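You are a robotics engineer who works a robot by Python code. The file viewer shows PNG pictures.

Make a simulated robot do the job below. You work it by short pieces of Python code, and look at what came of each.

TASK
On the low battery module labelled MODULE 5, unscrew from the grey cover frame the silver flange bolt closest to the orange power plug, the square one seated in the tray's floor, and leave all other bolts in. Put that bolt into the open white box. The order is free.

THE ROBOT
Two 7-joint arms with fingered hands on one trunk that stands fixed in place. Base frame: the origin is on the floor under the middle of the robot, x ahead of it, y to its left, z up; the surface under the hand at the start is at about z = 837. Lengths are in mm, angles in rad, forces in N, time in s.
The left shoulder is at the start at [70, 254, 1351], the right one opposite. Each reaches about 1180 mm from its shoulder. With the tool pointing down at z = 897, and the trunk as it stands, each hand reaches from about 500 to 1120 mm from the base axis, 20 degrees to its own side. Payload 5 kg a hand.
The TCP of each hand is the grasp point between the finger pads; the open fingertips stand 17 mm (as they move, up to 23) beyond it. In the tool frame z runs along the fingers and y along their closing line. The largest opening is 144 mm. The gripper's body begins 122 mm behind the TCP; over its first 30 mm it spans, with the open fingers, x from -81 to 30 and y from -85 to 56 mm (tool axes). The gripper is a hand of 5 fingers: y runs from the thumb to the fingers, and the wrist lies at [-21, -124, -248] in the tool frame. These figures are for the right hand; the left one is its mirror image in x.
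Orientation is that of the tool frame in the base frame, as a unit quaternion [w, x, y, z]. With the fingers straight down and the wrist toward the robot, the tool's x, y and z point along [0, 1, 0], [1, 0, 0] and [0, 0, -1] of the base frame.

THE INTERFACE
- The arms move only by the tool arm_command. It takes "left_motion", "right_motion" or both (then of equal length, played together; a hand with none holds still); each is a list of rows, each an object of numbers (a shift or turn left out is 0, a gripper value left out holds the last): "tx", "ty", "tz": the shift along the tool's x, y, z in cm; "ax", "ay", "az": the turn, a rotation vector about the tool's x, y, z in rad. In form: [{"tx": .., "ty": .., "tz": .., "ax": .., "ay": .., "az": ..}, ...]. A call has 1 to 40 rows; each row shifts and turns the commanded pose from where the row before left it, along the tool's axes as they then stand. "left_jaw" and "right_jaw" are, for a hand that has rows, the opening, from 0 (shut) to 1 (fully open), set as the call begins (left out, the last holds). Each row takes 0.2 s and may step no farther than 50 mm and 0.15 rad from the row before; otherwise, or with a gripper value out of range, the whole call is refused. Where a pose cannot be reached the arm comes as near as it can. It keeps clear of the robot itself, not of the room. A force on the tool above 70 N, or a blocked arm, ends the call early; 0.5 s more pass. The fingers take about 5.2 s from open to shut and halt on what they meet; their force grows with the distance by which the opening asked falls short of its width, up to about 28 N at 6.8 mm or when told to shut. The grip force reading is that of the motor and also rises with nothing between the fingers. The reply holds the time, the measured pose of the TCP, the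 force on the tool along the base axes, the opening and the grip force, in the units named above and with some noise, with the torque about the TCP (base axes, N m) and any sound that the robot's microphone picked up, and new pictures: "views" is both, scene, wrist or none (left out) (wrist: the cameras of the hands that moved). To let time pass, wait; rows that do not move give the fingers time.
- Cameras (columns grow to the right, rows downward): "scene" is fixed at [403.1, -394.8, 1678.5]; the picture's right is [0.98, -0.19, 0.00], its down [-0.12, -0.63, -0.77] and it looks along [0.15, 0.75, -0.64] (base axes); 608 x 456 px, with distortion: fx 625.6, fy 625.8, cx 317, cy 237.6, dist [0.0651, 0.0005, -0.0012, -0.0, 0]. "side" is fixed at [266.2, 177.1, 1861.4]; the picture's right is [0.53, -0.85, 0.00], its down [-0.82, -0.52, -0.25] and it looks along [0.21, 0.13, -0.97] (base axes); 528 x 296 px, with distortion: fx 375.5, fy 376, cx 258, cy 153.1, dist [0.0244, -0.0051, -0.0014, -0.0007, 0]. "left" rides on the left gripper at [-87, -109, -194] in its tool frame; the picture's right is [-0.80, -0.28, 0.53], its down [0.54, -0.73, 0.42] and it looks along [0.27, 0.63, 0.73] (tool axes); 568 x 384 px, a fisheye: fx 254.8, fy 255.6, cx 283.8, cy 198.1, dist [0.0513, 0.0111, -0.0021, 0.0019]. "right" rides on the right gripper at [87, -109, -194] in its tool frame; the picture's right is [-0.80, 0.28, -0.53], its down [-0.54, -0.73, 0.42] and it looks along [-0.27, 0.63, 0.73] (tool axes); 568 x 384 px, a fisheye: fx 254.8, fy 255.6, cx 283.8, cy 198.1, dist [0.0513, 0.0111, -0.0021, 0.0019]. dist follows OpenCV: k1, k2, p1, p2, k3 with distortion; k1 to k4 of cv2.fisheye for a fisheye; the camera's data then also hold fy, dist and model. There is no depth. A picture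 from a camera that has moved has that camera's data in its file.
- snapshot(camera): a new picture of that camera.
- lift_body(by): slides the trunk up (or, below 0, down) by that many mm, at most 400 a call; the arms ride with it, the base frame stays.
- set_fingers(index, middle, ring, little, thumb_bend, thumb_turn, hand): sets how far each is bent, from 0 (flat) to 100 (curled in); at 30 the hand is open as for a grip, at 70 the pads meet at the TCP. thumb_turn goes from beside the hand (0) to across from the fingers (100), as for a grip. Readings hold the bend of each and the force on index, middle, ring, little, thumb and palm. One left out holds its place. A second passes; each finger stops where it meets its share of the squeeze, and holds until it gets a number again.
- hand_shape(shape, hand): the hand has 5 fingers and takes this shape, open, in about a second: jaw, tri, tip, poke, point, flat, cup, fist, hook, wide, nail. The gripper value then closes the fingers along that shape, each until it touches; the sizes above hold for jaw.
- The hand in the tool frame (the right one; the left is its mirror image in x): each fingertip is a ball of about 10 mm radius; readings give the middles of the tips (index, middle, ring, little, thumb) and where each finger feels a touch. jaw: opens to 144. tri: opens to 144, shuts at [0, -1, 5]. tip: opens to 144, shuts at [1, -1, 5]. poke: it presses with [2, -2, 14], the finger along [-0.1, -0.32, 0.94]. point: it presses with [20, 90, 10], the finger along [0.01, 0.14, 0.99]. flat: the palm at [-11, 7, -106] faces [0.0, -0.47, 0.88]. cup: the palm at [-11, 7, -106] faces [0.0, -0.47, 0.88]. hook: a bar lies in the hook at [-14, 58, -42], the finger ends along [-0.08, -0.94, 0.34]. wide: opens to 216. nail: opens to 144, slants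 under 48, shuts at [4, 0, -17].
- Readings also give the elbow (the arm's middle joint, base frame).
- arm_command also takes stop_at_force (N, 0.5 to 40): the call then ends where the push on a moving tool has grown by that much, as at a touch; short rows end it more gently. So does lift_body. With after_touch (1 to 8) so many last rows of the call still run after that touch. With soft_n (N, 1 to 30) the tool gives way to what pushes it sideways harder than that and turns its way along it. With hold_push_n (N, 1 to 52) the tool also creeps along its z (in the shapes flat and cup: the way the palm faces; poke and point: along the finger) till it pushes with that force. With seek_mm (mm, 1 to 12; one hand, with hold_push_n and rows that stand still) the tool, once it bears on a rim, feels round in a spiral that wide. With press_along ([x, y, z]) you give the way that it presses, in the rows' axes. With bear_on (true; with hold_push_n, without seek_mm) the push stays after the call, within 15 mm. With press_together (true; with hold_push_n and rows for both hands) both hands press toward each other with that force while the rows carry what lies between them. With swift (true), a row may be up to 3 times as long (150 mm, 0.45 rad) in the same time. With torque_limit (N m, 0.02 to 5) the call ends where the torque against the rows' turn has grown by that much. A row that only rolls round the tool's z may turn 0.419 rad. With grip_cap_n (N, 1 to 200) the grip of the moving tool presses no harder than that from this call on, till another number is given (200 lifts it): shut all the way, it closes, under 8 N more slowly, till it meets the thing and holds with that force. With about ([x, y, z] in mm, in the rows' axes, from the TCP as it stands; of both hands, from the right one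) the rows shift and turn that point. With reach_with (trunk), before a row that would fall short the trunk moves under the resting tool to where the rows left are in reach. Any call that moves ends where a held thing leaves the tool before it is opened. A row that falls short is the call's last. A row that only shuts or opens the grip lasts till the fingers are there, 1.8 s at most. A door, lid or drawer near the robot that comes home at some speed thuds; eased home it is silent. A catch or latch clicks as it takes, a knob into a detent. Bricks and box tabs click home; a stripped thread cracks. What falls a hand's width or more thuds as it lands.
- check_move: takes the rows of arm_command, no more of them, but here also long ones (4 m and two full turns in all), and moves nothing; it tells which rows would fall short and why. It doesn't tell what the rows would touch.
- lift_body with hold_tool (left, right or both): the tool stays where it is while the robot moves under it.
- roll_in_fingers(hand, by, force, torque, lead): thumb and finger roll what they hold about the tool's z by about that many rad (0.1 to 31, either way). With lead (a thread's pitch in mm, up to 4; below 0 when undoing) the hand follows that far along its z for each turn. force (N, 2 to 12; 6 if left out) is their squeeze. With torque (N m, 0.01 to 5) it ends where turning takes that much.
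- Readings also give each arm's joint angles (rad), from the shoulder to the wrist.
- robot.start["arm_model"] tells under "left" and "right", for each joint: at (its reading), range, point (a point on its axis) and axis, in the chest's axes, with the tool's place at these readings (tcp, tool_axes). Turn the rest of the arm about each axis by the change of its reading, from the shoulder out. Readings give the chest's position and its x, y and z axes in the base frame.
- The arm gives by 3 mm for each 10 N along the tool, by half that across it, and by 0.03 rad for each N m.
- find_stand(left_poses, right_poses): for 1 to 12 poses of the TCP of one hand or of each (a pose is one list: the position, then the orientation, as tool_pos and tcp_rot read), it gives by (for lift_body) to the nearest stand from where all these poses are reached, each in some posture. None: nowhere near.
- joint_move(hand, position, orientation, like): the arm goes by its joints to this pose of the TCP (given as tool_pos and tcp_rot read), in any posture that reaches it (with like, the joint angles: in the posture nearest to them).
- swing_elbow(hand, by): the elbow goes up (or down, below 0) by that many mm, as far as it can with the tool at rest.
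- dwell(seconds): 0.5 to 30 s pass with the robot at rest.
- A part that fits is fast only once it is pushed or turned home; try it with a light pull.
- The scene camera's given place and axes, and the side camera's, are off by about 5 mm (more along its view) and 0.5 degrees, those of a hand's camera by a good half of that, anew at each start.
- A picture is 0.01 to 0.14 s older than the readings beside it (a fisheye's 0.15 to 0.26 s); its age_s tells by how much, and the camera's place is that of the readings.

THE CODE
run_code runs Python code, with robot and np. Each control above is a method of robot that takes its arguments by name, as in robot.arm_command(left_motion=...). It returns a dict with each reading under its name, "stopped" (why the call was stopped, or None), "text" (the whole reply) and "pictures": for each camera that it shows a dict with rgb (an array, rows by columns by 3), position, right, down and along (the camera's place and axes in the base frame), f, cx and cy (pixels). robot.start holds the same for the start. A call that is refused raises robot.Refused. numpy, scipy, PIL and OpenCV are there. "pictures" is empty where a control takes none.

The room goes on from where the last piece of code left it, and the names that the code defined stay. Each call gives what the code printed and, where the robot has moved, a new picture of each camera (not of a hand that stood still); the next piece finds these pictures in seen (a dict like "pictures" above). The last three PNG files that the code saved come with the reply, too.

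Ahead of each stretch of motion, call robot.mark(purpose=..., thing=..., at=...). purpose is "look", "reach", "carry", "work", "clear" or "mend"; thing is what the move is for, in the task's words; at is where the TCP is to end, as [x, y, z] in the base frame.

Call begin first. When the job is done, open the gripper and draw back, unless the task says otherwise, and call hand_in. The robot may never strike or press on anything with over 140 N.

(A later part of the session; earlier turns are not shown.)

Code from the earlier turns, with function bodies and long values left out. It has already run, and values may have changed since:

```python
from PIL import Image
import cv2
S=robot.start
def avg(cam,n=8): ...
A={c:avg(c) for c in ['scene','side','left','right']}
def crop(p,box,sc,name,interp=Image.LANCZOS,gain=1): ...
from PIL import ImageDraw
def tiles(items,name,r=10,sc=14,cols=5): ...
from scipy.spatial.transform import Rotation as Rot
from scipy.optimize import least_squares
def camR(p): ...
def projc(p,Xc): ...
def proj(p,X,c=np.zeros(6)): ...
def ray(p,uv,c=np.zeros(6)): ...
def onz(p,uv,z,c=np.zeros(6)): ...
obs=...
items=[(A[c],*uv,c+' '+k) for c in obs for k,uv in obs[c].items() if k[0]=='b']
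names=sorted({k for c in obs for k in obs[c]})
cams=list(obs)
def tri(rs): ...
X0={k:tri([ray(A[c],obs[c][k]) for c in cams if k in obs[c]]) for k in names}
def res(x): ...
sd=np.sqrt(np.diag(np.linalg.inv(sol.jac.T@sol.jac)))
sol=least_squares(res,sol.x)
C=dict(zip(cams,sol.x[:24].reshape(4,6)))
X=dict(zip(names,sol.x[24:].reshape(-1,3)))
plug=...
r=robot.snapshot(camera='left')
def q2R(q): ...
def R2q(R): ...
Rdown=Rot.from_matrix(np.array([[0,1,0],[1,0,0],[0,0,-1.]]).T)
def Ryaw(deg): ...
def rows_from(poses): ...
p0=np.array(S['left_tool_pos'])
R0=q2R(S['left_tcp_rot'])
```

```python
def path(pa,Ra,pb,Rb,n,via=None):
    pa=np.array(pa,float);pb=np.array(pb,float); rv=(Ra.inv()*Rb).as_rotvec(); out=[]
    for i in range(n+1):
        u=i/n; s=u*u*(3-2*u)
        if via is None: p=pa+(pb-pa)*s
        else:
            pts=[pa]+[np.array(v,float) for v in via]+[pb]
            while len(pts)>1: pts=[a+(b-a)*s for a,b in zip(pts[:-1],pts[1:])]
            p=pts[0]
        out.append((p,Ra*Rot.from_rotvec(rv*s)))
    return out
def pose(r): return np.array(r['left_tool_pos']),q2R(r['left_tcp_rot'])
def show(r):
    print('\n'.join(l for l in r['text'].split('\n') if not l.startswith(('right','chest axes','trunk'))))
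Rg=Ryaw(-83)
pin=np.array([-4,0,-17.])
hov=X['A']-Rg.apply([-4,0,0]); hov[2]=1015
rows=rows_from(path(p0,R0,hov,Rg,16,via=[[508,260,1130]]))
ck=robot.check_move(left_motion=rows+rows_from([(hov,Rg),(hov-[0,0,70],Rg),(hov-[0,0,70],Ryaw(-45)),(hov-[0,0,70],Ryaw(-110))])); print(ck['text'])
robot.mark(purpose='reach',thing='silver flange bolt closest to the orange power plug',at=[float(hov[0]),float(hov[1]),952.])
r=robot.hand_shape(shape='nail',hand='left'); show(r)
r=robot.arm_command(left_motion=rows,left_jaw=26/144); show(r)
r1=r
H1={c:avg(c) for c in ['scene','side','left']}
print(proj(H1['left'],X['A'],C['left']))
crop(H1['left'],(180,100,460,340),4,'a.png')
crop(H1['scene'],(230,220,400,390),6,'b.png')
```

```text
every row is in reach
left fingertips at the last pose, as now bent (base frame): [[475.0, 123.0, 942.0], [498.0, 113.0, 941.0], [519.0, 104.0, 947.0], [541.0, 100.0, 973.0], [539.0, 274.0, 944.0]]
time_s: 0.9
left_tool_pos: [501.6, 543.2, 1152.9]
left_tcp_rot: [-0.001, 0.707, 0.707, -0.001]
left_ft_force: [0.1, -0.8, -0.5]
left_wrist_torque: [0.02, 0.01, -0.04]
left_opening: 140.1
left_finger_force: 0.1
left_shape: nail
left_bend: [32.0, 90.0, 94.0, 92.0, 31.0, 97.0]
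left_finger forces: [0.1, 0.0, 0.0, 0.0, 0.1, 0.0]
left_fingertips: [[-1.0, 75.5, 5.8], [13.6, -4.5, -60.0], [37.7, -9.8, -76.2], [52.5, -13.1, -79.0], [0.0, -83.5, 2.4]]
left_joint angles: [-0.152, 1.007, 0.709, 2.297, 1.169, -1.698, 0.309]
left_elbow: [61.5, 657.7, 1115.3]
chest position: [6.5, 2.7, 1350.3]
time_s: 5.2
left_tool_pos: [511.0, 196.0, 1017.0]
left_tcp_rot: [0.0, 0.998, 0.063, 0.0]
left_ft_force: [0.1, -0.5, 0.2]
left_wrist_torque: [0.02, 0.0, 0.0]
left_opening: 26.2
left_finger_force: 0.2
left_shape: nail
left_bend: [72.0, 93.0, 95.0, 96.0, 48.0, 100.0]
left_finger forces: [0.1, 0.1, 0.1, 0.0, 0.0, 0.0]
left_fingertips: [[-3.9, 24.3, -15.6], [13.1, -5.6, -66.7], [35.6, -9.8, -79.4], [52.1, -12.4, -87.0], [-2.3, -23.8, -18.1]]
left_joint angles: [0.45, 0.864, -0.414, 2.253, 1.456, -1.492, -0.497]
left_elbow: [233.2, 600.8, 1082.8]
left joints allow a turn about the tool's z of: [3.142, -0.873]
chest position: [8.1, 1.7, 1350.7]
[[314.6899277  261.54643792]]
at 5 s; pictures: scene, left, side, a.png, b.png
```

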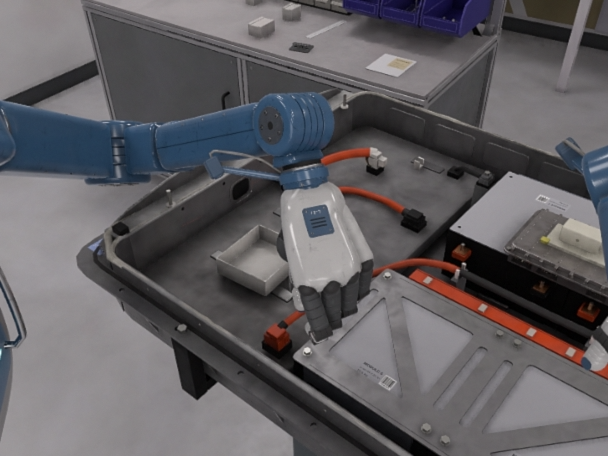

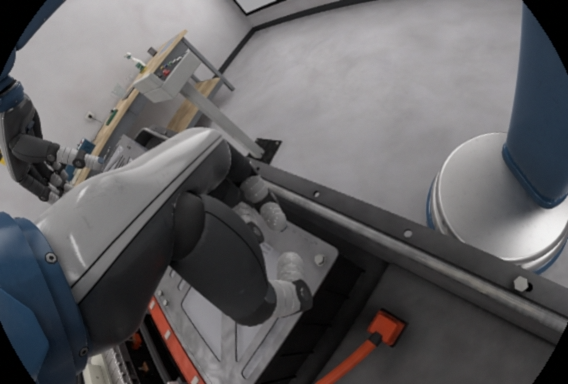

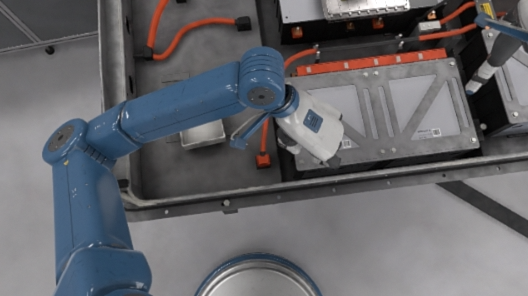

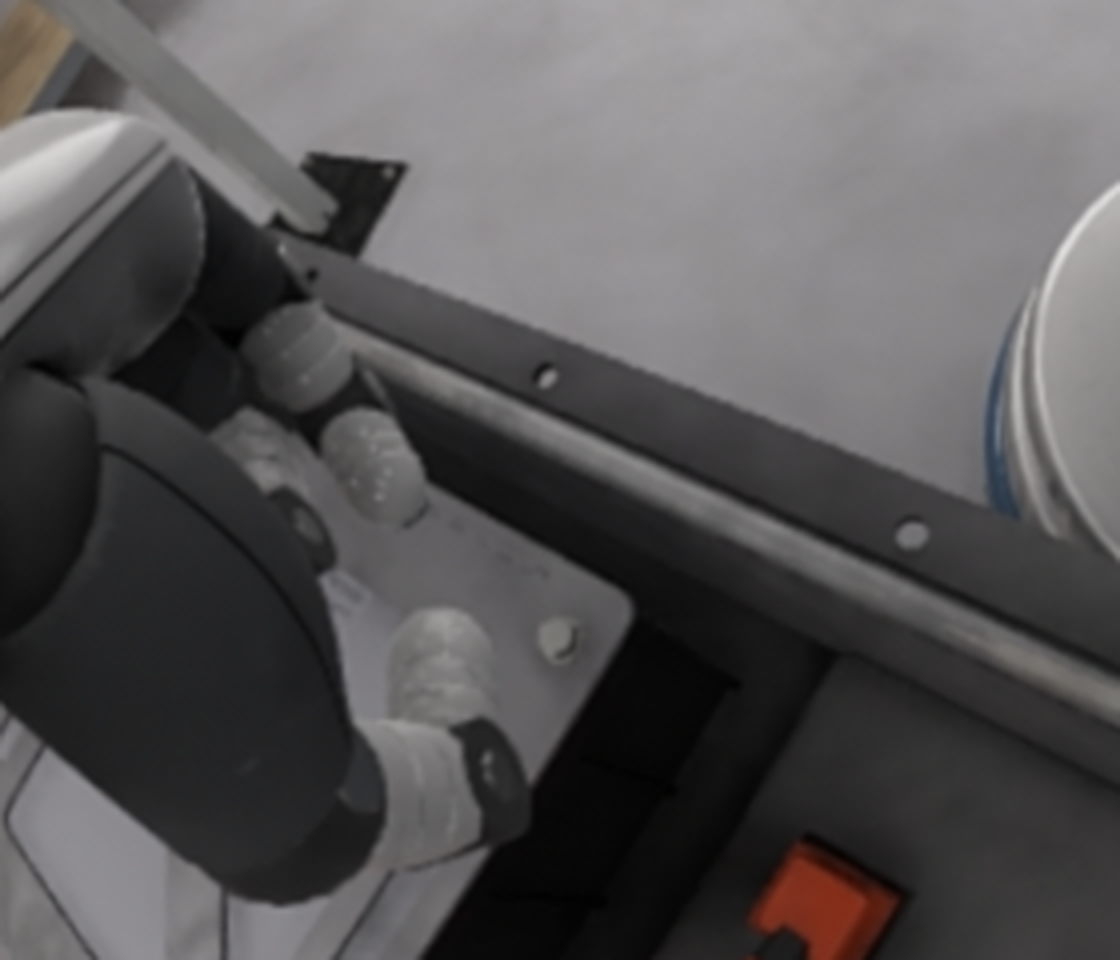

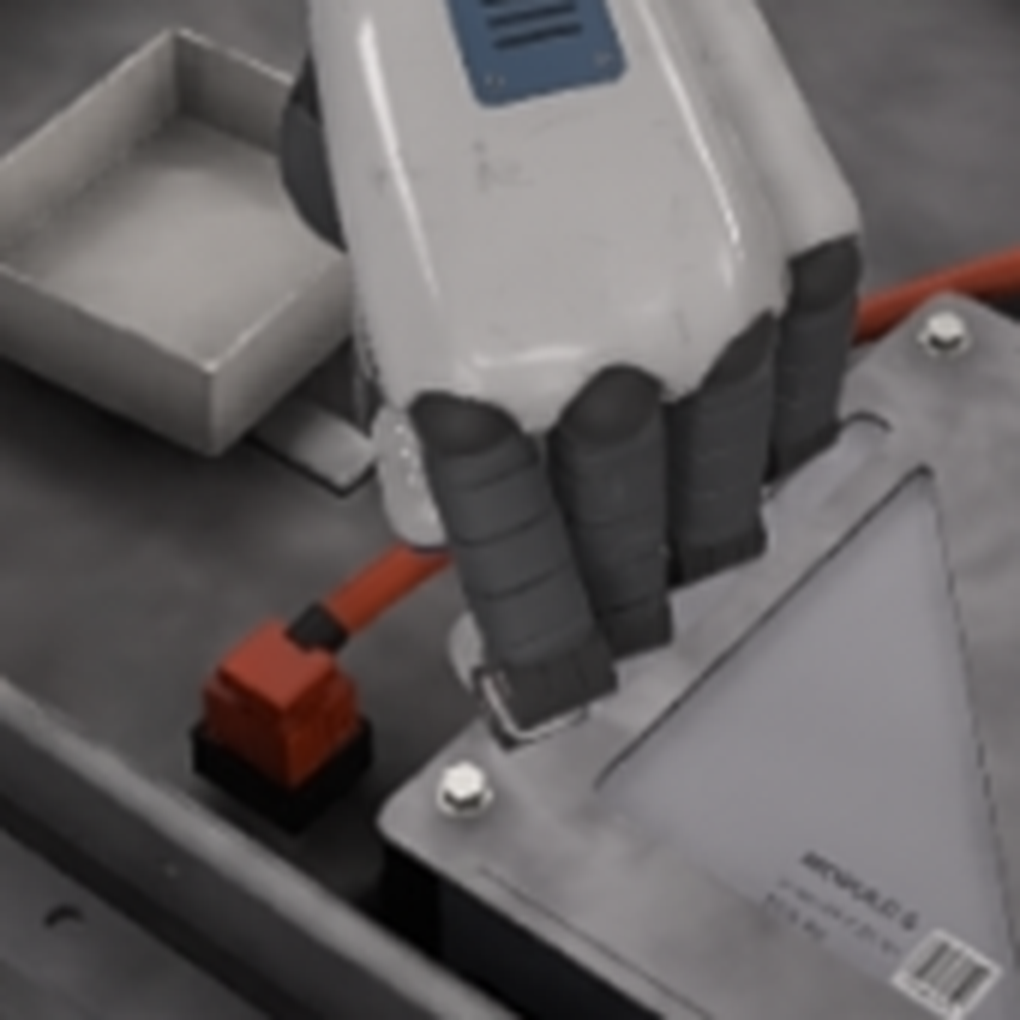

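```python
print({k:H1['left'][k] for k in ['position','right','down','along']})
p1,R1=pose(r1)
print(R1.inv().apply(H1['left']['position']-p1), R1.inv().as_matrix()@camR(H1['left']))
print(R0.inv().apply(A['left']['position']-p0), R0.inv().as_matrix()@camR(A['left']))
print(proj(H1['left'],X['B'],C['left']))
h1=onz(H1['left'],(407.6,233),920,C['left']);h2=onz(H1['left'],(316,193.7),920,C['left'])
for h in (h1,h2): print(h,[proj(A[c],h,C[c]).round(1) for c in ['scene','side','left']])
L=H1['left']
items=[(L,318.3,258.6,'A'),(L,163,302,'B'),(L,521,284,'stud'),(L,407.6,233,'h1'),(L,316,193.7,'h2'),
(A['scene'],181,327.5,'stud'),(A['side'],226,203,'stud'),(A['left'],553.7,298.3,'stud'),(A['scene'],240.3,372.7,'h1'),(A['scene'],313.2,424.7,'h2'),
(A['side'],278.5,196.5,'h1'),(A['side'],333.5,189.3,'h2'),(A['left'],566,213.5,'h1')]
tiles(items,'a.png')
def rect(p,c,org,ex,ey,w,h,s):
    gx,gy=np.meshgrid(np.arange(int(w*s))/s,np.arange(int(h*s))/s)
    Pw=org+gx.reshape(-1,1)*ex+gy.reshape(-1,1)*ey
    uv=proj(p,Pw,c).reshape(*gx.shape,2).astype(np.float32)
    return cv2.remap(p['rgb'],uv[...,0],uv[...,1],cv2.INTER_LANCZOS4)
ex=X['G']-X['A'];ex[2]=0;ex/=np.linalg.norm(ex); ey=np.array([ex[1],-ex[0],0])
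o5=onz(A['scene'],(373,368),955,C['scene']); o6=onz(A['right'],(180,357),955,C['right'])
i5=rect(A['scene'],C['scene'],o5-30*ex-10*ey,ex,ey,80,30,10);i6=rect(A['right'],C['right'],o6-30*ex-10*ey,ex,ey,80,30,10)
Image.fromarray(np.clip((np.vstack([i5,i6]).astype(float)-70)*2.5,0,255).astype(np.uint8)).save('b.png')
im=Image.fromarray(L['rgb']).crop((240,180,340,290)).resize((1000,1100),Image.BICUBIC);d=ImageDraw.Draw(im)
for t in [r1['left_fingertips'][0],r1['left_fingertips'][4]]:
    w=p1+R1.apply(t)
    for c,col in((np.zeros(6),'yellow'),(C['left'],'red')):
        u,v=proj(L,w,c)[0]; rr=10*255/np.linalg.norm(w-L['position'])*10
        x,y=(u-240+.5)*10,(v-180+.5)*10; d.ellipse([x-rr,y-rr,x+rr,y+rr],outline=col)
im.save('c.png')
```

```text
{'position': array([ 410.4,  293. , 1209.7]), 'right': array([-0.8262,  0.183 , -0.5329]), 'down': array([ 0.4468,  0.7891, -0.4216]), 'along': array([ 0.3432, -0.5864, -0.7337])}
[ -87.6035303  -108.88058358 -192.7       ] [[-0.79659566  0.54244839  0.26680535]
 [-0.28549678 -0.72662176  0.62490992]
 [ 0.53284796  0.42162847  0.73369101]]
[ -87.6        -109.14892788 -193.89201   ] [[-0.79703465  0.54028913  0.26985815]
 [-0.28086758 -0.7271814   0.62635502]
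 [ 0.53464864  0.42343225  0.73133847]]
[[222.5933825  400.23753699]]
[403.68498724 193.27828537 920.        ] [array([[238.7, 382.3]]), array([[279.2, 200. ]]), array([[567.9, 217.6]])]
[495.15565722  82.39848662 920.        ] [array([[314., 437.]]), array([[335.9, 192.6]]), array([[569.7, 142.4]])]
at 5 s; pictures: a.png, b.png, c.png
```

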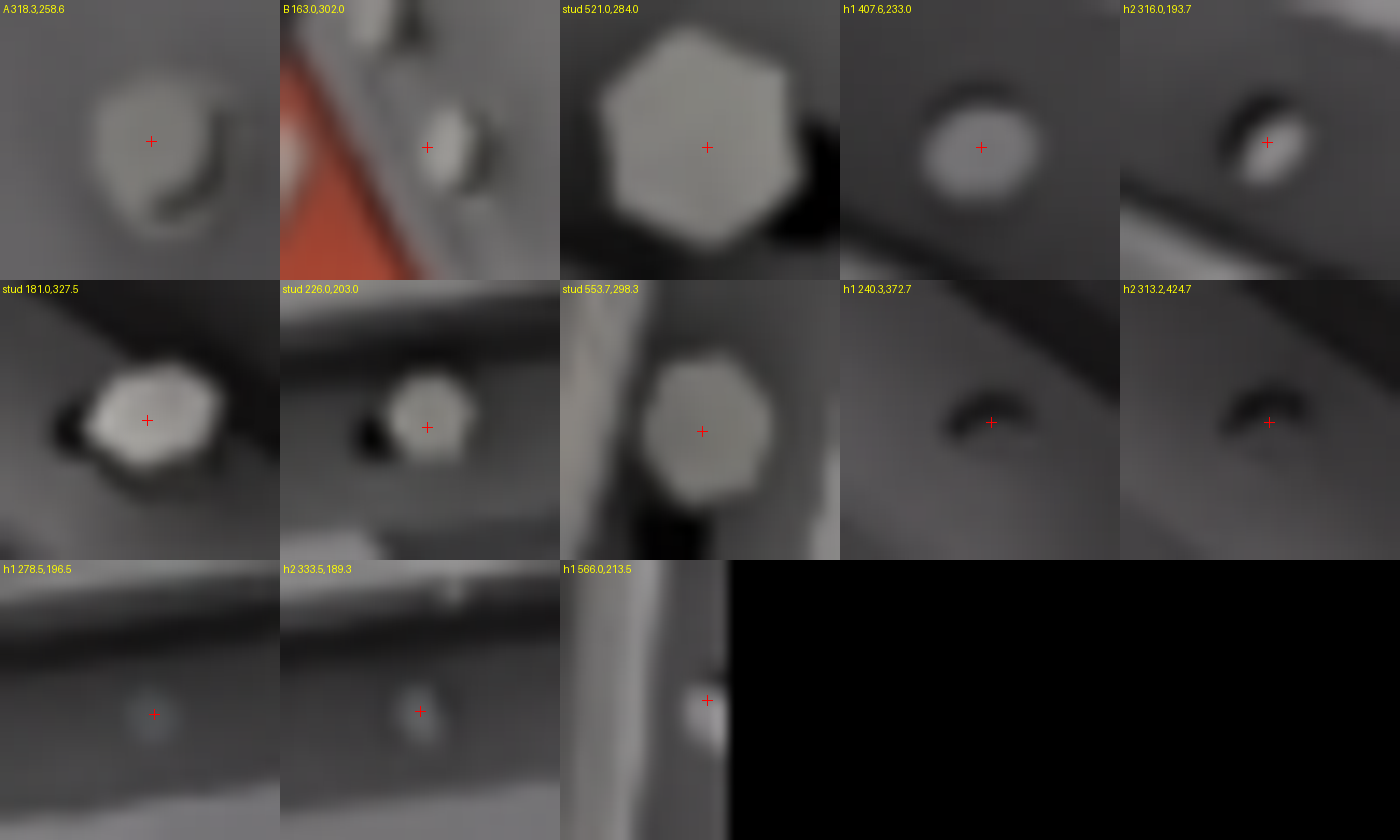

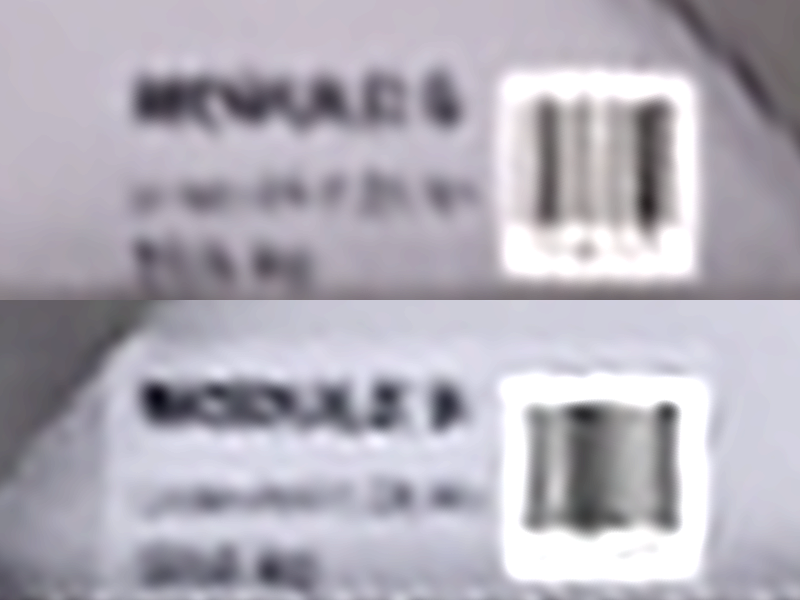

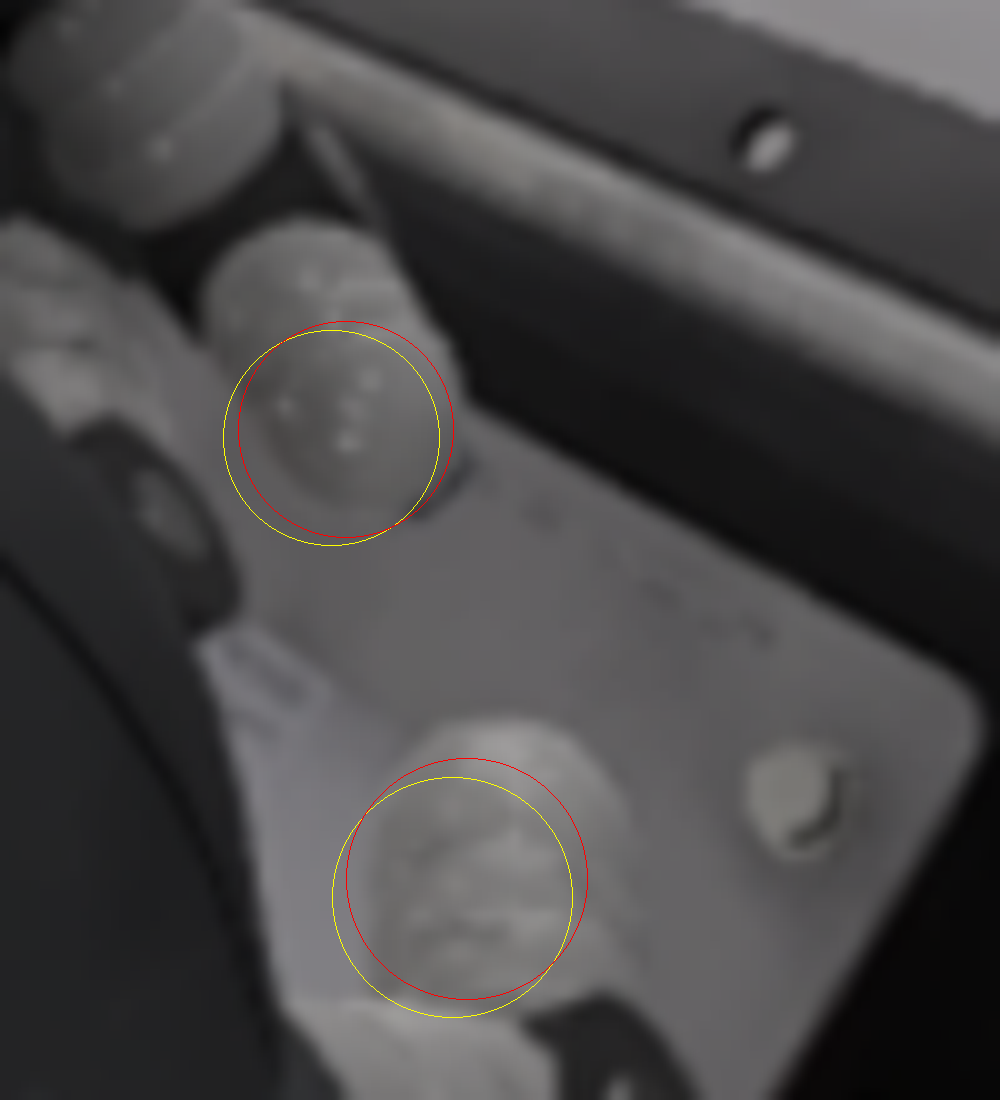

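```python
print(proj(L,[X['E'],X['F']],C['left']))
views={c:(A[c],c) for c in cams}; views['L1']=(L,'left')
obs['scene'].update({'s':(181.4,327.0),'h1':(240.1,372.9),'h2':(313.0,424.7)})
obs['side'].update({'s':(226.2,202.3),'h1':(278.4,196.5),'h2':(333.7,189.5)})
obs['left'].update({'s':(554.1,298.0)})
obs['L1']={'A':(318.1,258.5),'E':(164.4,302.1),'s':(520.6,283.2),'h1':(407.4,232.7),'h2':(315.7,193.6)}
names=sorted({k for c in obs for k in obs[c]})
for k in names:
    if k not in X: X[k]=tri([ray(views[v][0],obs[v][k]) for v in views if k in obs[v]])
def solve(verbose=True):
    global C,X,V
    hv=[v for v in views if views[v][1]=='left']
    def unpack(x):
        Cc=dict(zip(cams,x[:24].reshape(4,6))); n=24+6*len(hv)
        Vv=dict(zip(hv,x[24:n].reshape(-1,6))); return Cc,Vv,dict(zip(names,x[n:].reshape(-1,3)))
    def res(x):
        Cc,Vv,Xx=unpack(x); r=[]
        for c in cams: r+=list(Cc[c]/((1 if c in('scene','side') else .6)*np.array([4,4,7,.007,.007,.007])))
        for v in hv: r+=list(Vv[v]/np.array([.5,.5,.5,.001,.001,.001]))
        for v,(p,c) in views.items():
            for k,uv in obs[v].items(): r+=list((proj(p,Xx[k],Cc[c]+Vv.get(v,0))[0]-uv)/(.5 if k[0] in 'bh' else .3))
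        zs=np.array([Xx[k][2] for k in 'ABCDEFGH']); r+=list((zs-zs.mean())/.7)
        return np.array(r)
    s=least_squares(res,np.r_[np.zeros(24+6*len(hv)),np.concatenate([X[k] for k in names])],x_scale='jac')
    C,V,X=unpack(s.x); sd=unpack(np.sqrt(np.diag(np.linalg.inv(s.jac.T@s.jac))))[2]
    if verbose:
        print(s.cost,{c:v.round(4) for c,v in C.items()},{c:v.round(4) for c,v in V.items()})
        for k in names: print(k,X[k].round(1),sd[k].round(1))
        for v,(p,c) in views.items(): print(v,{k:(proj(p,X[k],C[c]+V.get(v,0))[0]-uv).round(1).tolist() for k,uv in obs[v].items()})
np.set_printoptions(suppress=True)
solve()
print('bolt in tool',R1.inv().apply(X['A']-p1))
import glob
print(glob.glob('/usr/share/fonts/**/*.ttf',recursive=True)[:20])
try:
    import matplotlib; print(glob.glob(matplotlib.get_data_path()+'/fonts/ttf/DejaVuSans*'))
except Exception as e: print(e)
```

```text
[[161.27413226 304.3931821 ]
 [156.08853165 294.74943039]]
11.172531489377402 {'scene': array([ 1.7938,  1.7884, -1.1661,  0.0015,  0.0009,  0.0047]), 'side': array([0.548 , 0.0582, 1.7565, 0.0031, 0.0052, 0.0018]), 'left': array([-1.9486,  2.5977, -6.4345, -0.0001, -0.0014,  0.0004]), 'right': array([ 0.3967,  1.445 ,  1.998 , -0.0008,  0.    , -0.003 ])} {'left': array([0.0426, 0.1092, 0.0365, 0.0005, 0.0005, 0.0006]), 'L1': array([-0.1272,  0.0036, -0.1277, -0.0005, -0.0005, -0.0006])}
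A [505.1 195.9 963. ] [1.1 1.1 3. ]
B [666.4 329.  963. ] [1.7 1.1 3.1]
C [634.3  39.6 962.8] [1.6 1.7 3. ]
D [651.9  18.5 962.8] [1.7 1.8 3. ]
E [795.5 173.3 962.8] [2.2 1.5 3.1]
F [813.3 151.9 962.9] [2.3 1.6 3.1]
G [ 780.5 -136.8  962.7] [2.4 2.6 3.1]
H [942.2  -3.9 963. ] [3.  2.2 3.1]
b1 [478.8 571.9 907.2] [1.3 1.7 4.3]
b2 [556.9 493.  908.5] [1.5 1.4 3.9]
b3 [467.5 403.2 915.8] [1.1 1.  3.6]
b4 [388.4 480.9 915.7] [1.  1.2 3.8]
h1 [405.4 199.2 931. ] [0.9 1.1 3.2]
h2 [494.3  91.9 930.9] [1.2 1.5 3.1]
s [324.4 299.9 939.9] [0.7 0.8 3.2]
scene {'A': [-0.0, 0.1], 'B': [0.0, -0.0], 'C': [0.0, -0.0], 'D': [0.0, -0.0], 'E': [0.1, -0.1], 'F': [-0.1, 0.2], 'b1': [0.2, -0.1], 'b2': [0.3, -0.1], 'b3': [-0.2, 0.0], 'b4': [-0.6, 0.1], 's': [0.1, -0.1], 'h1': [0.1, -0.0], 'h2': [0.1, 0.0]}
side {'A': [0.0, -0.2], 'B': [0.1, 0.1], 'C': [0.0, 0.0], 'D': [-0.0, 0.1], 'E': [-0.0, -0.0], 'F': [0.2, -0.1], 'G': [-0.2, 0.0], 'H': [0.2, -0.1], 'b1': [0.0, 0.5], 'b2': [-0.3, 0.1], 'b3': [0.1, 0.2], 'b4': [0.0, -0.1], 's': [-0.1, -0.1], 'h1': [-0.1, 0.1], 'h2': [-0.1, -0.2]}
left {'A': [0.2, 0.0], 'B': [-0.0, 0.1], 'C': [0.0, 0.0], 'D': [-0.0, -0.0], 'E': [0.1, 0.0], 'F': [0.2, -0.0], 'G': [0.1, -0.2], 'H': [-0.1, 0.1], 'b1': [-0.1, -0.0], 'b2': [0.2, 0.0], 'b3': [-0.2, -0.2], 'b4': [-0.2, -0.4], 's': [-0.2, 0.1]}
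right {'E': [0.1, 0.2], 'F': [-0.1, -0.2], 'G': [0.1, -0.0], 'H': [-0.1, 0.1]}
L1 {'A': [-0.0, 0.1], 'E': [-0.1, 0.2], 's': [-0.0, -0.2], 'h1': [0.0, -0.0], 'h2': [0.1, -0.1]}
bolt in tool [-5.83590019 -0.67122134 53.99324764]
[]
No module named 'matplotlib'
at 5 s; pictures: none, as the robot has not moved
```

```python
def overlay(p,c,r,box,sc,name,extra=[],gain=1.4):
    pp,RR=pose(r)
    im=Image.fromarray(np.clip(p['rgb']*gain,0,255).astype(np.uint8)).crop(box); im=im.resize((im.width*sc,im.height*sc),Image.BICUBIC);d=ImageDraw.Draw(im)
    def xy(w):
        u,v=proj(p,w,c)[0]; return (u-box[0]+.5)*sc,(v-box[1]+.5)*sc
    for t in [r['left_fingertips'][0],r['left_fingertips'][4]]:
        w=pp+RR.apply(t); rr=10*p['f']/np.linalg.norm(w-p['position'])*sc
        x,y=xy(w); d.ellipse([x-rr,y-rr,x+rr,y+rr],outline='red')
    for w in extra:
        x,y=xy(w); d.line([x-5,y,x+5,y],fill='cyan'); d.line([x,y-5,x,y+5],fill='cyan')
    im.save(name)
overlay(L,C['left'],r1,(240,180,340,290),9,'a.png',[X['A']])
overlay(H1['scene'],C['scene'],r1,(280,295,360,375),11,'b.png',[X['A']])
from PIL import ImageFont
from scipy.ndimage import gaussian_filter,map_coordinates
fnt=ImageFont.load_default(size=200)
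def glyph(ch):
    im=Image.new('L',(400,400)); ImageDraw.Draw(im).text((100,50),ch,font=fnt,fill=255,stroke_width=7,stroke_fill=255)
    im=im.crop(im.getbbox()).resize((32,45),Image.LANCZOS); a=np.zeros((145,132)); a[50:95,50:82]=np.array(im)/255; return a
for nm,p,c,o,off in (('near plug',A['scene'],C['scene'],o5,(44.3,10)),('other',A['right'],C['right'],o6,(44.8,10.3))):
    ctr=o+(off[0]-30)*ex+(off[1]-10)*ey; u,v=proj(p,ctr,c)[0]
    px=[(a,b) for a in range(int(u)-5,int(u)+7) for b in range(int(v)-5,int(v)+7)]
    W=np.array([onz(p,q,955,c)-ctr for q in px]); lx,ly=W@ex,W@ey; m=(abs(lx)<3)&(abs(ly)<4)
    g=np.array([p['rgb'][b,a].mean() for a,b in px])[m]; lx,ly=lx[m],ly[m]
    out={}
    for ch in '345678':
        best=-1
        for sg in (3,5,7):
            G=gaussian_filter(glyph(ch),sg)
            for dx in np.arange(-.8,.81,.1):
                for dy in np.arange(-.8,.81,.1):
                    t=map_coordinates(G,[72+(ly+dy)*10,65.5+(lx+dx)*10],order=1); best=max(best,-np.corrcoef(t,g)[0,1])
        out[ch]=round(best,3)
    print(nm,out)
```

```text
near plug {'3': np.float64(0.549), '4': np.float64(0.664), '5': np.float64(0.626), '6': np.float64(0.576), '7': np.float64(0.275), '8': np.float64(0.561)}
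other {'3': np.float64(0.953), '4': np.float64(0.919), '5': np.float64(0.952), '6': np.float64(0.956), '7': np.float64(0.853), '8': np.float64(0.965)}
at 5 s; pictures: a.png, b.png
```

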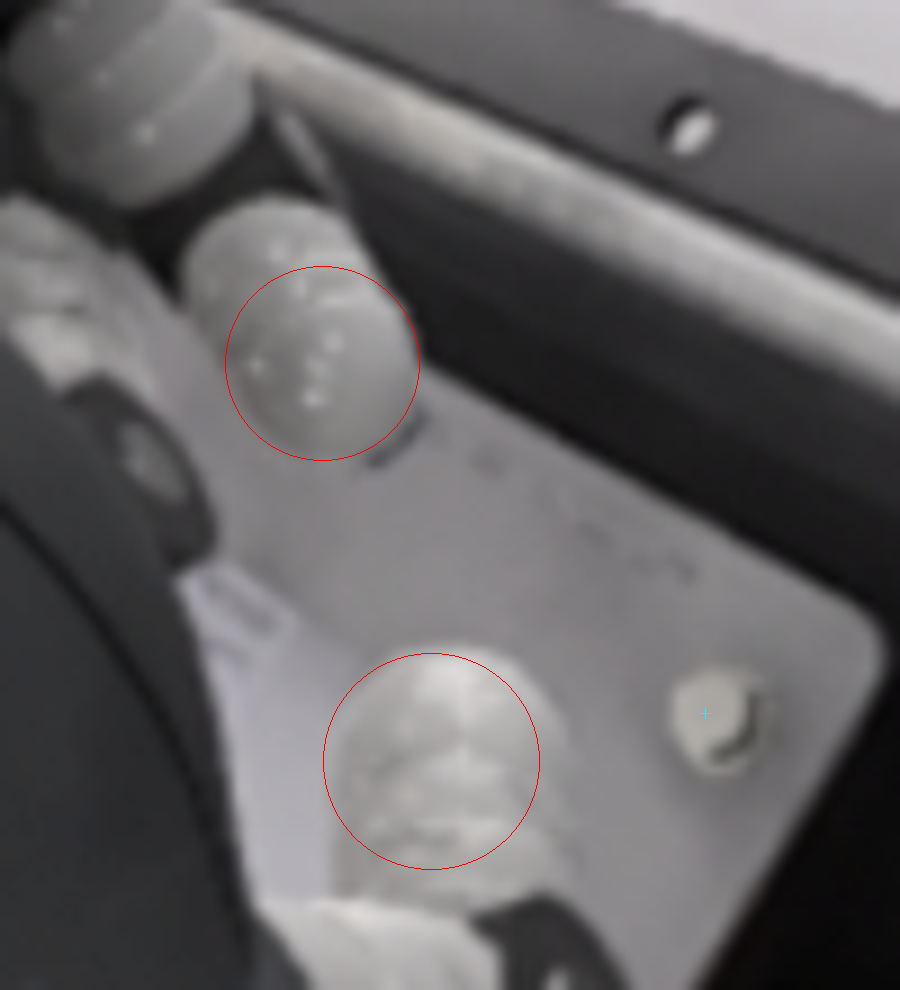

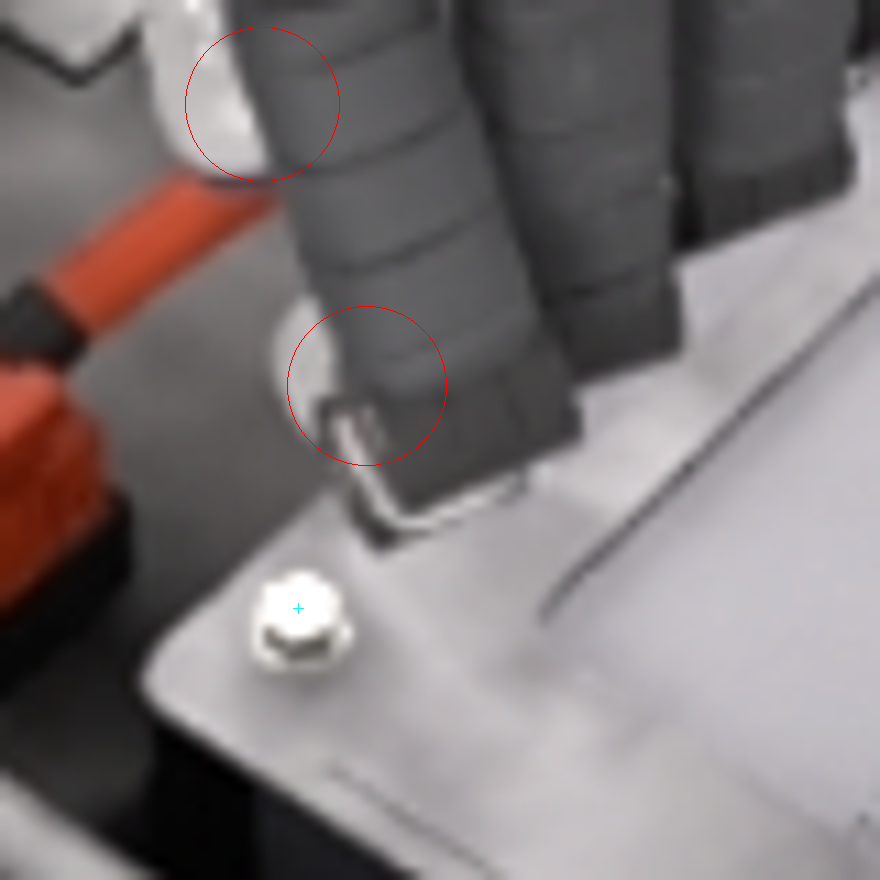

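```python
tgt=X['A']-Rg.apply([-4.3,0.2,0]); tgt[2]=960
print(tgt)
r=robot.arm_command(left_motion=rows_from(path(p1,R1,tgt,Rg,7)),left_jaw=22/144); show(r)
r2=r;p2,R2=pose(r)
H2={c:avg(c) for c in ['scene','side','left']}
print(proj(H2['left'],X['A'],C['left']),'bolt in tool',R2.inv().apply(X['A']-p2))
overlay(H2['left'],C['left'],r2,(240,180,340,290),9,'a.png',[X['A']])
overlay(H2['scene'],C['scene'],r2,(270,305,350,385),11,'b.png',[X['A']])
tiles([(H2['left'],*proj(H2['left'],X[k],C['left'])[0],k) for k in ['A','E','s','h1','h2']],'c.png')
```

```text
[509.369594   196.65456785 960.        ]
time_s: 6.9
left_tool_pos: [508.9, 195.8, 961.3]
left_tcp_rot: [0.001, 0.998, 0.058, 0.002]
left_ft_force: [-0.6, -0.3, -0.8]
left_wrist_torque: [-0.01, 0.0, 0.0]
left_opening: 22.8
left_finger_force: 0.0
left_shape: nail
left_bend: [72.0, 93.0, 95.0, 96.0, 48.0, 100.0]
left_finger forces: [0.1, 0.1, 0.0, 0.0, 0.1, 0.0]
left_fingertips: [[-3.4, 22.1, -16.7], [12.4, -5.4, -66.7], [35.6, -9.8, -79.4], [51.3, -11.1, -88.1], [-3.2, -23.7, -17.7]]
left_joint angles: [0.351, 0.857, -0.435, 2.22, 1.384, -1.421, -0.59]
left_elbow: [208.6, 597.0, 1065.0]
left joints allow a turn about the tool's z of: [3.142, -1.222]
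chest position: [8.0, 1.7, 1350.8]
[[291.62292371 245.65157066]] bolt in tool [-3.72662972 -0.56449155 -1.72248155]
at 7 s; pictures: scene, left, side, a.png, b.png, c.png
```

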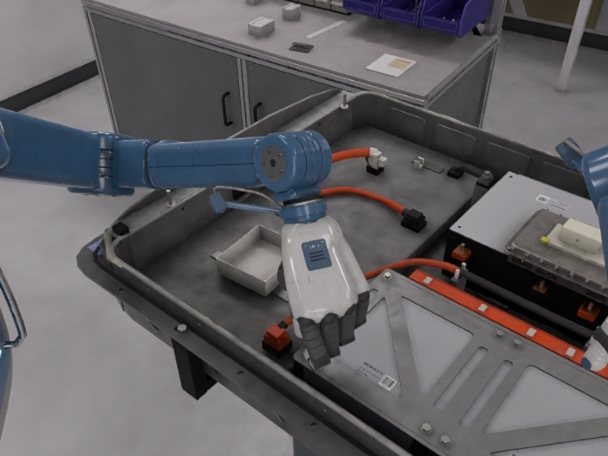

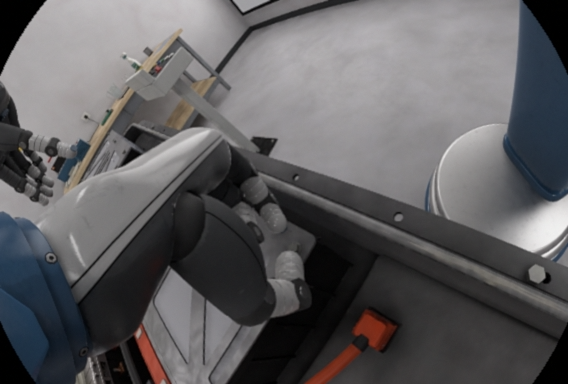

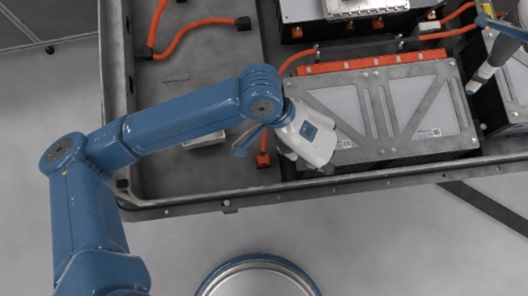

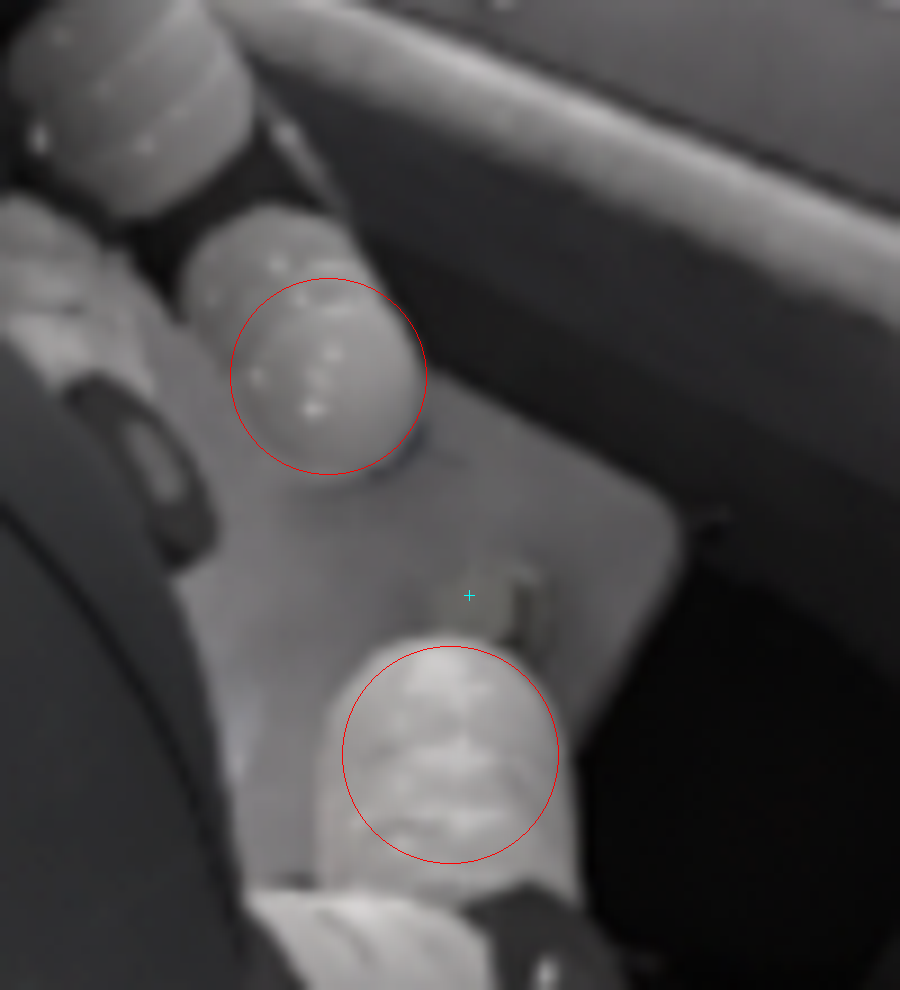

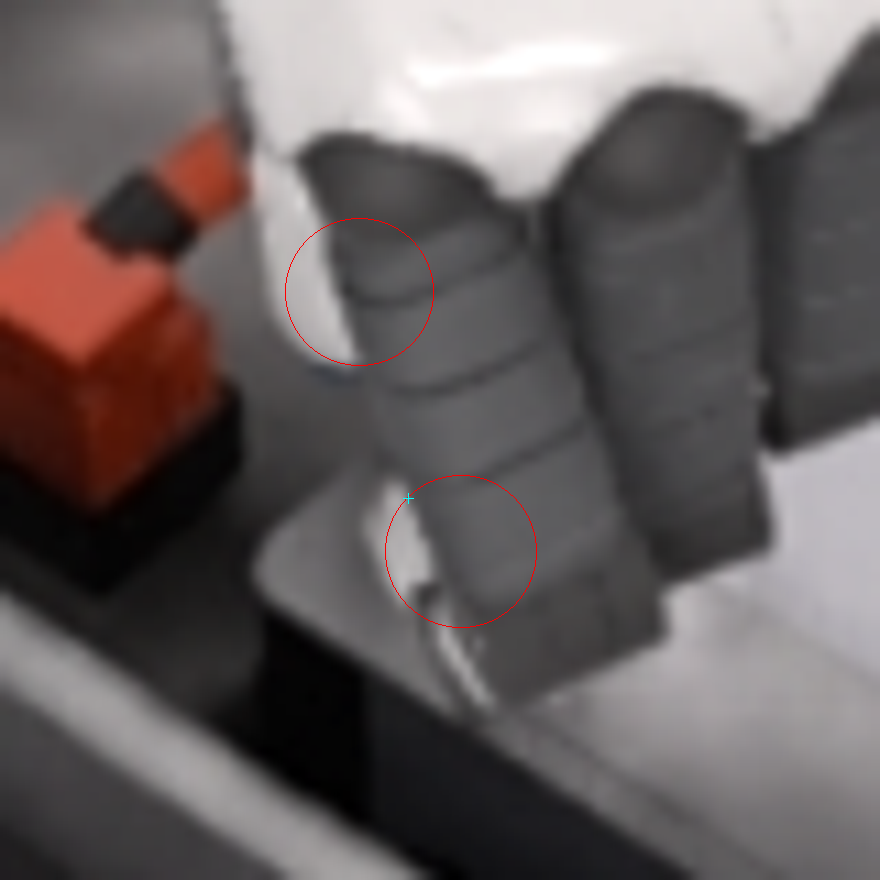

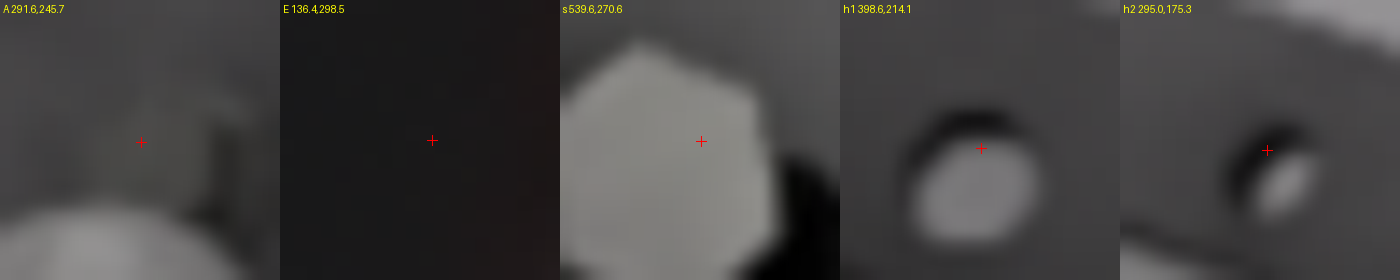

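```python
views['L2']=(H2['left'],'left')
obs['L2']={'A':(291.8,247.2),'s':(536.5,272.9),'h1':(397.9,216.1),'h2':(295.3,177.0)}
pb=dict(H2['left']); pb['rgb']=np.clip((H2['left']['rgb'].astype(float)-30)*3,0,255).astype(np.uint8)
tiles([(pb if k!='s' else H2['left'],*uv,k) for k,uv in obs['L2'].items()],'c.png',r=12,cols=4)
solve()
print('bolt in tool',R2.inv().apply(X['A']-p2))
overlay(H2['left'],C['left'],r2,(240,180,340,290),9,'a.png',[X['A']])
overlay(H2['scene'],C['scene'],r2,(270,305,350,385),11,'b.png',[X['A']])
print(R2.inv().apply(H2['left']['position']-p2), R2.inv().as_matrix()@camR(H2['left']))
```

```text
19.30549072031167 {'scene': array([ 2.051 ,  2.8245, -4.6992,  0.0002,  0.0024,  0.0033]), 'side': array([1.1721, 0.5911, 0.1557, 0.0036, 0.0059, 0.0013]), 'left': array([-1.8882,  2.4527, -5.3433, -0.0002, -0.0018,  0.0002]), 'right': array([ 1.5819,  0.841 ,  4.828 ,  0.0001,  0.0017, -0.0032])} {'left': array([0.0507, 0.1833, 0.1601, 0.0006, 0.0004, 0.0008]), 'L1': array([-0.1944,  0.6783,  0.5616, -0.0008, -0.0008, -0.0002]), 'L2': array([ 0.0618, -0.7551, -0.7975,  0.0003,  0.0003, -0.0006])}
A [506.7 194.7 959.7] [1.  1.  2.8]
B [669.  328.5 959.8] [1.5 1.1 2.9]
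C [636.6  37.7 959.7] [1.5 1.6 2.8]
D [654.4  16.4 959.7] [1.6 1.7 2.8]
E [798.8 172.  959.7] [2.  1.5 2.9]
F [816.7 150.6 959.8] [2.1 1.6 2.9]
G [ 783.8 -139.7  959.5] [2.2 2.4 2.8]
H [946.5  -6.1 959.8] [2.7 2.1 2.9]
b1 [480.4 573.3 902.4] [1.2 1.6 4. ]
b2 [559.  493.6 904.2] [1.4 1.3 3.7]
b3 [469.  403.2 911.6] [1.  1.  3.4]
b4 [389.4 481.5 911.2] [0.9 1.1 3.6]
h1 [406.4 197.9 927.3] [0.8 1.  2.9]
h2 [495.8  90.1 927.4] [1.1 1.3 2.9]
s [325.  299.2 935.8] [0.6 0.7 2.9]
scene {'A': [-0.0, 0.1], 'B': [0.1, -0.1], 'C': [0.0, -0.0], 'D': [0.0, -0.0], 'E': [0.1, -0.1], 'F': [-0.1, 0.2], 'b1': [0.2, -0.1], 'b2': [0.3, -0.1], 'b3': [-0.2, 0.0], 'b4': [-0.6, 0.1], 's': [0.1, -0.0], 'h1': [0.0, -0.0], 'h2': [0.1, 0.0]}
side {'A': [0.0, -0.1], 'B': [0.1, 0.1], 'C': [-0.0, 0.0], 'D': [-0.0, 0.1], 'E': [-0.0, -0.1], 'F': [0.2, -0.1], 'G': [-0.2, 0.0], 'H': [0.2, -0.1], 'b1': [-0.0, 0.4], 'b2': [-0.3, 0.1], 'b3': [0.1, 0.2], 'b4': [0.0, -0.0], 's': [-0.0, -0.0], 'h1': [-0.1, 0.2], 'h2': [-0.1, -0.1]}
left {'A': [0.2, 0.1], 'B': [0.0, 0.1], 'C': [0.0, 0.0], 'D': [-0.0, -0.0], 'E': [0.1, -0.0], 'F': [0.2, -0.0], 'G': [0.1, -0.2], 'H': [-0.1, 0.1], 'b1': [-0.1, -0.0], 'b2': [0.2, 0.1], 'b3': [-0.2, -0.1], 'b4': [-0.2, -0.5], 's': [-0.3, 0.1]}
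right {'E': [0.1, 0.2], 'F': [-0.1, -0.2], 'G': [0.1, -0.1], 'H': [-0.1, 0.1]}
L1 {'A': [0.1, 0.1], 'E': [-0.0, 0.3], 's': [-0.4, -0.1], 'h1': [0.1, 0.0], 'h2': [0.3, -0.0]}
L2 {'A': [-0.2, -0.0], 's': [0.3, -0.1], 'h1': [-0.1, -0.0], 'h2': [-0.2, -0.0]}
bolt in tool [-2.3048564   0.83986465  1.61725517]
[ -87.24677903 -109.20253449 -192.58376362] [[-0.79553309  0.54279993  0.26924958]
 [-0.28316071 -0.72591549  0.6267908 ]
 [ 0.53567444  0.42239192  0.73118941]]
at 7 s; pictures: c.png, a.png, b.png
```

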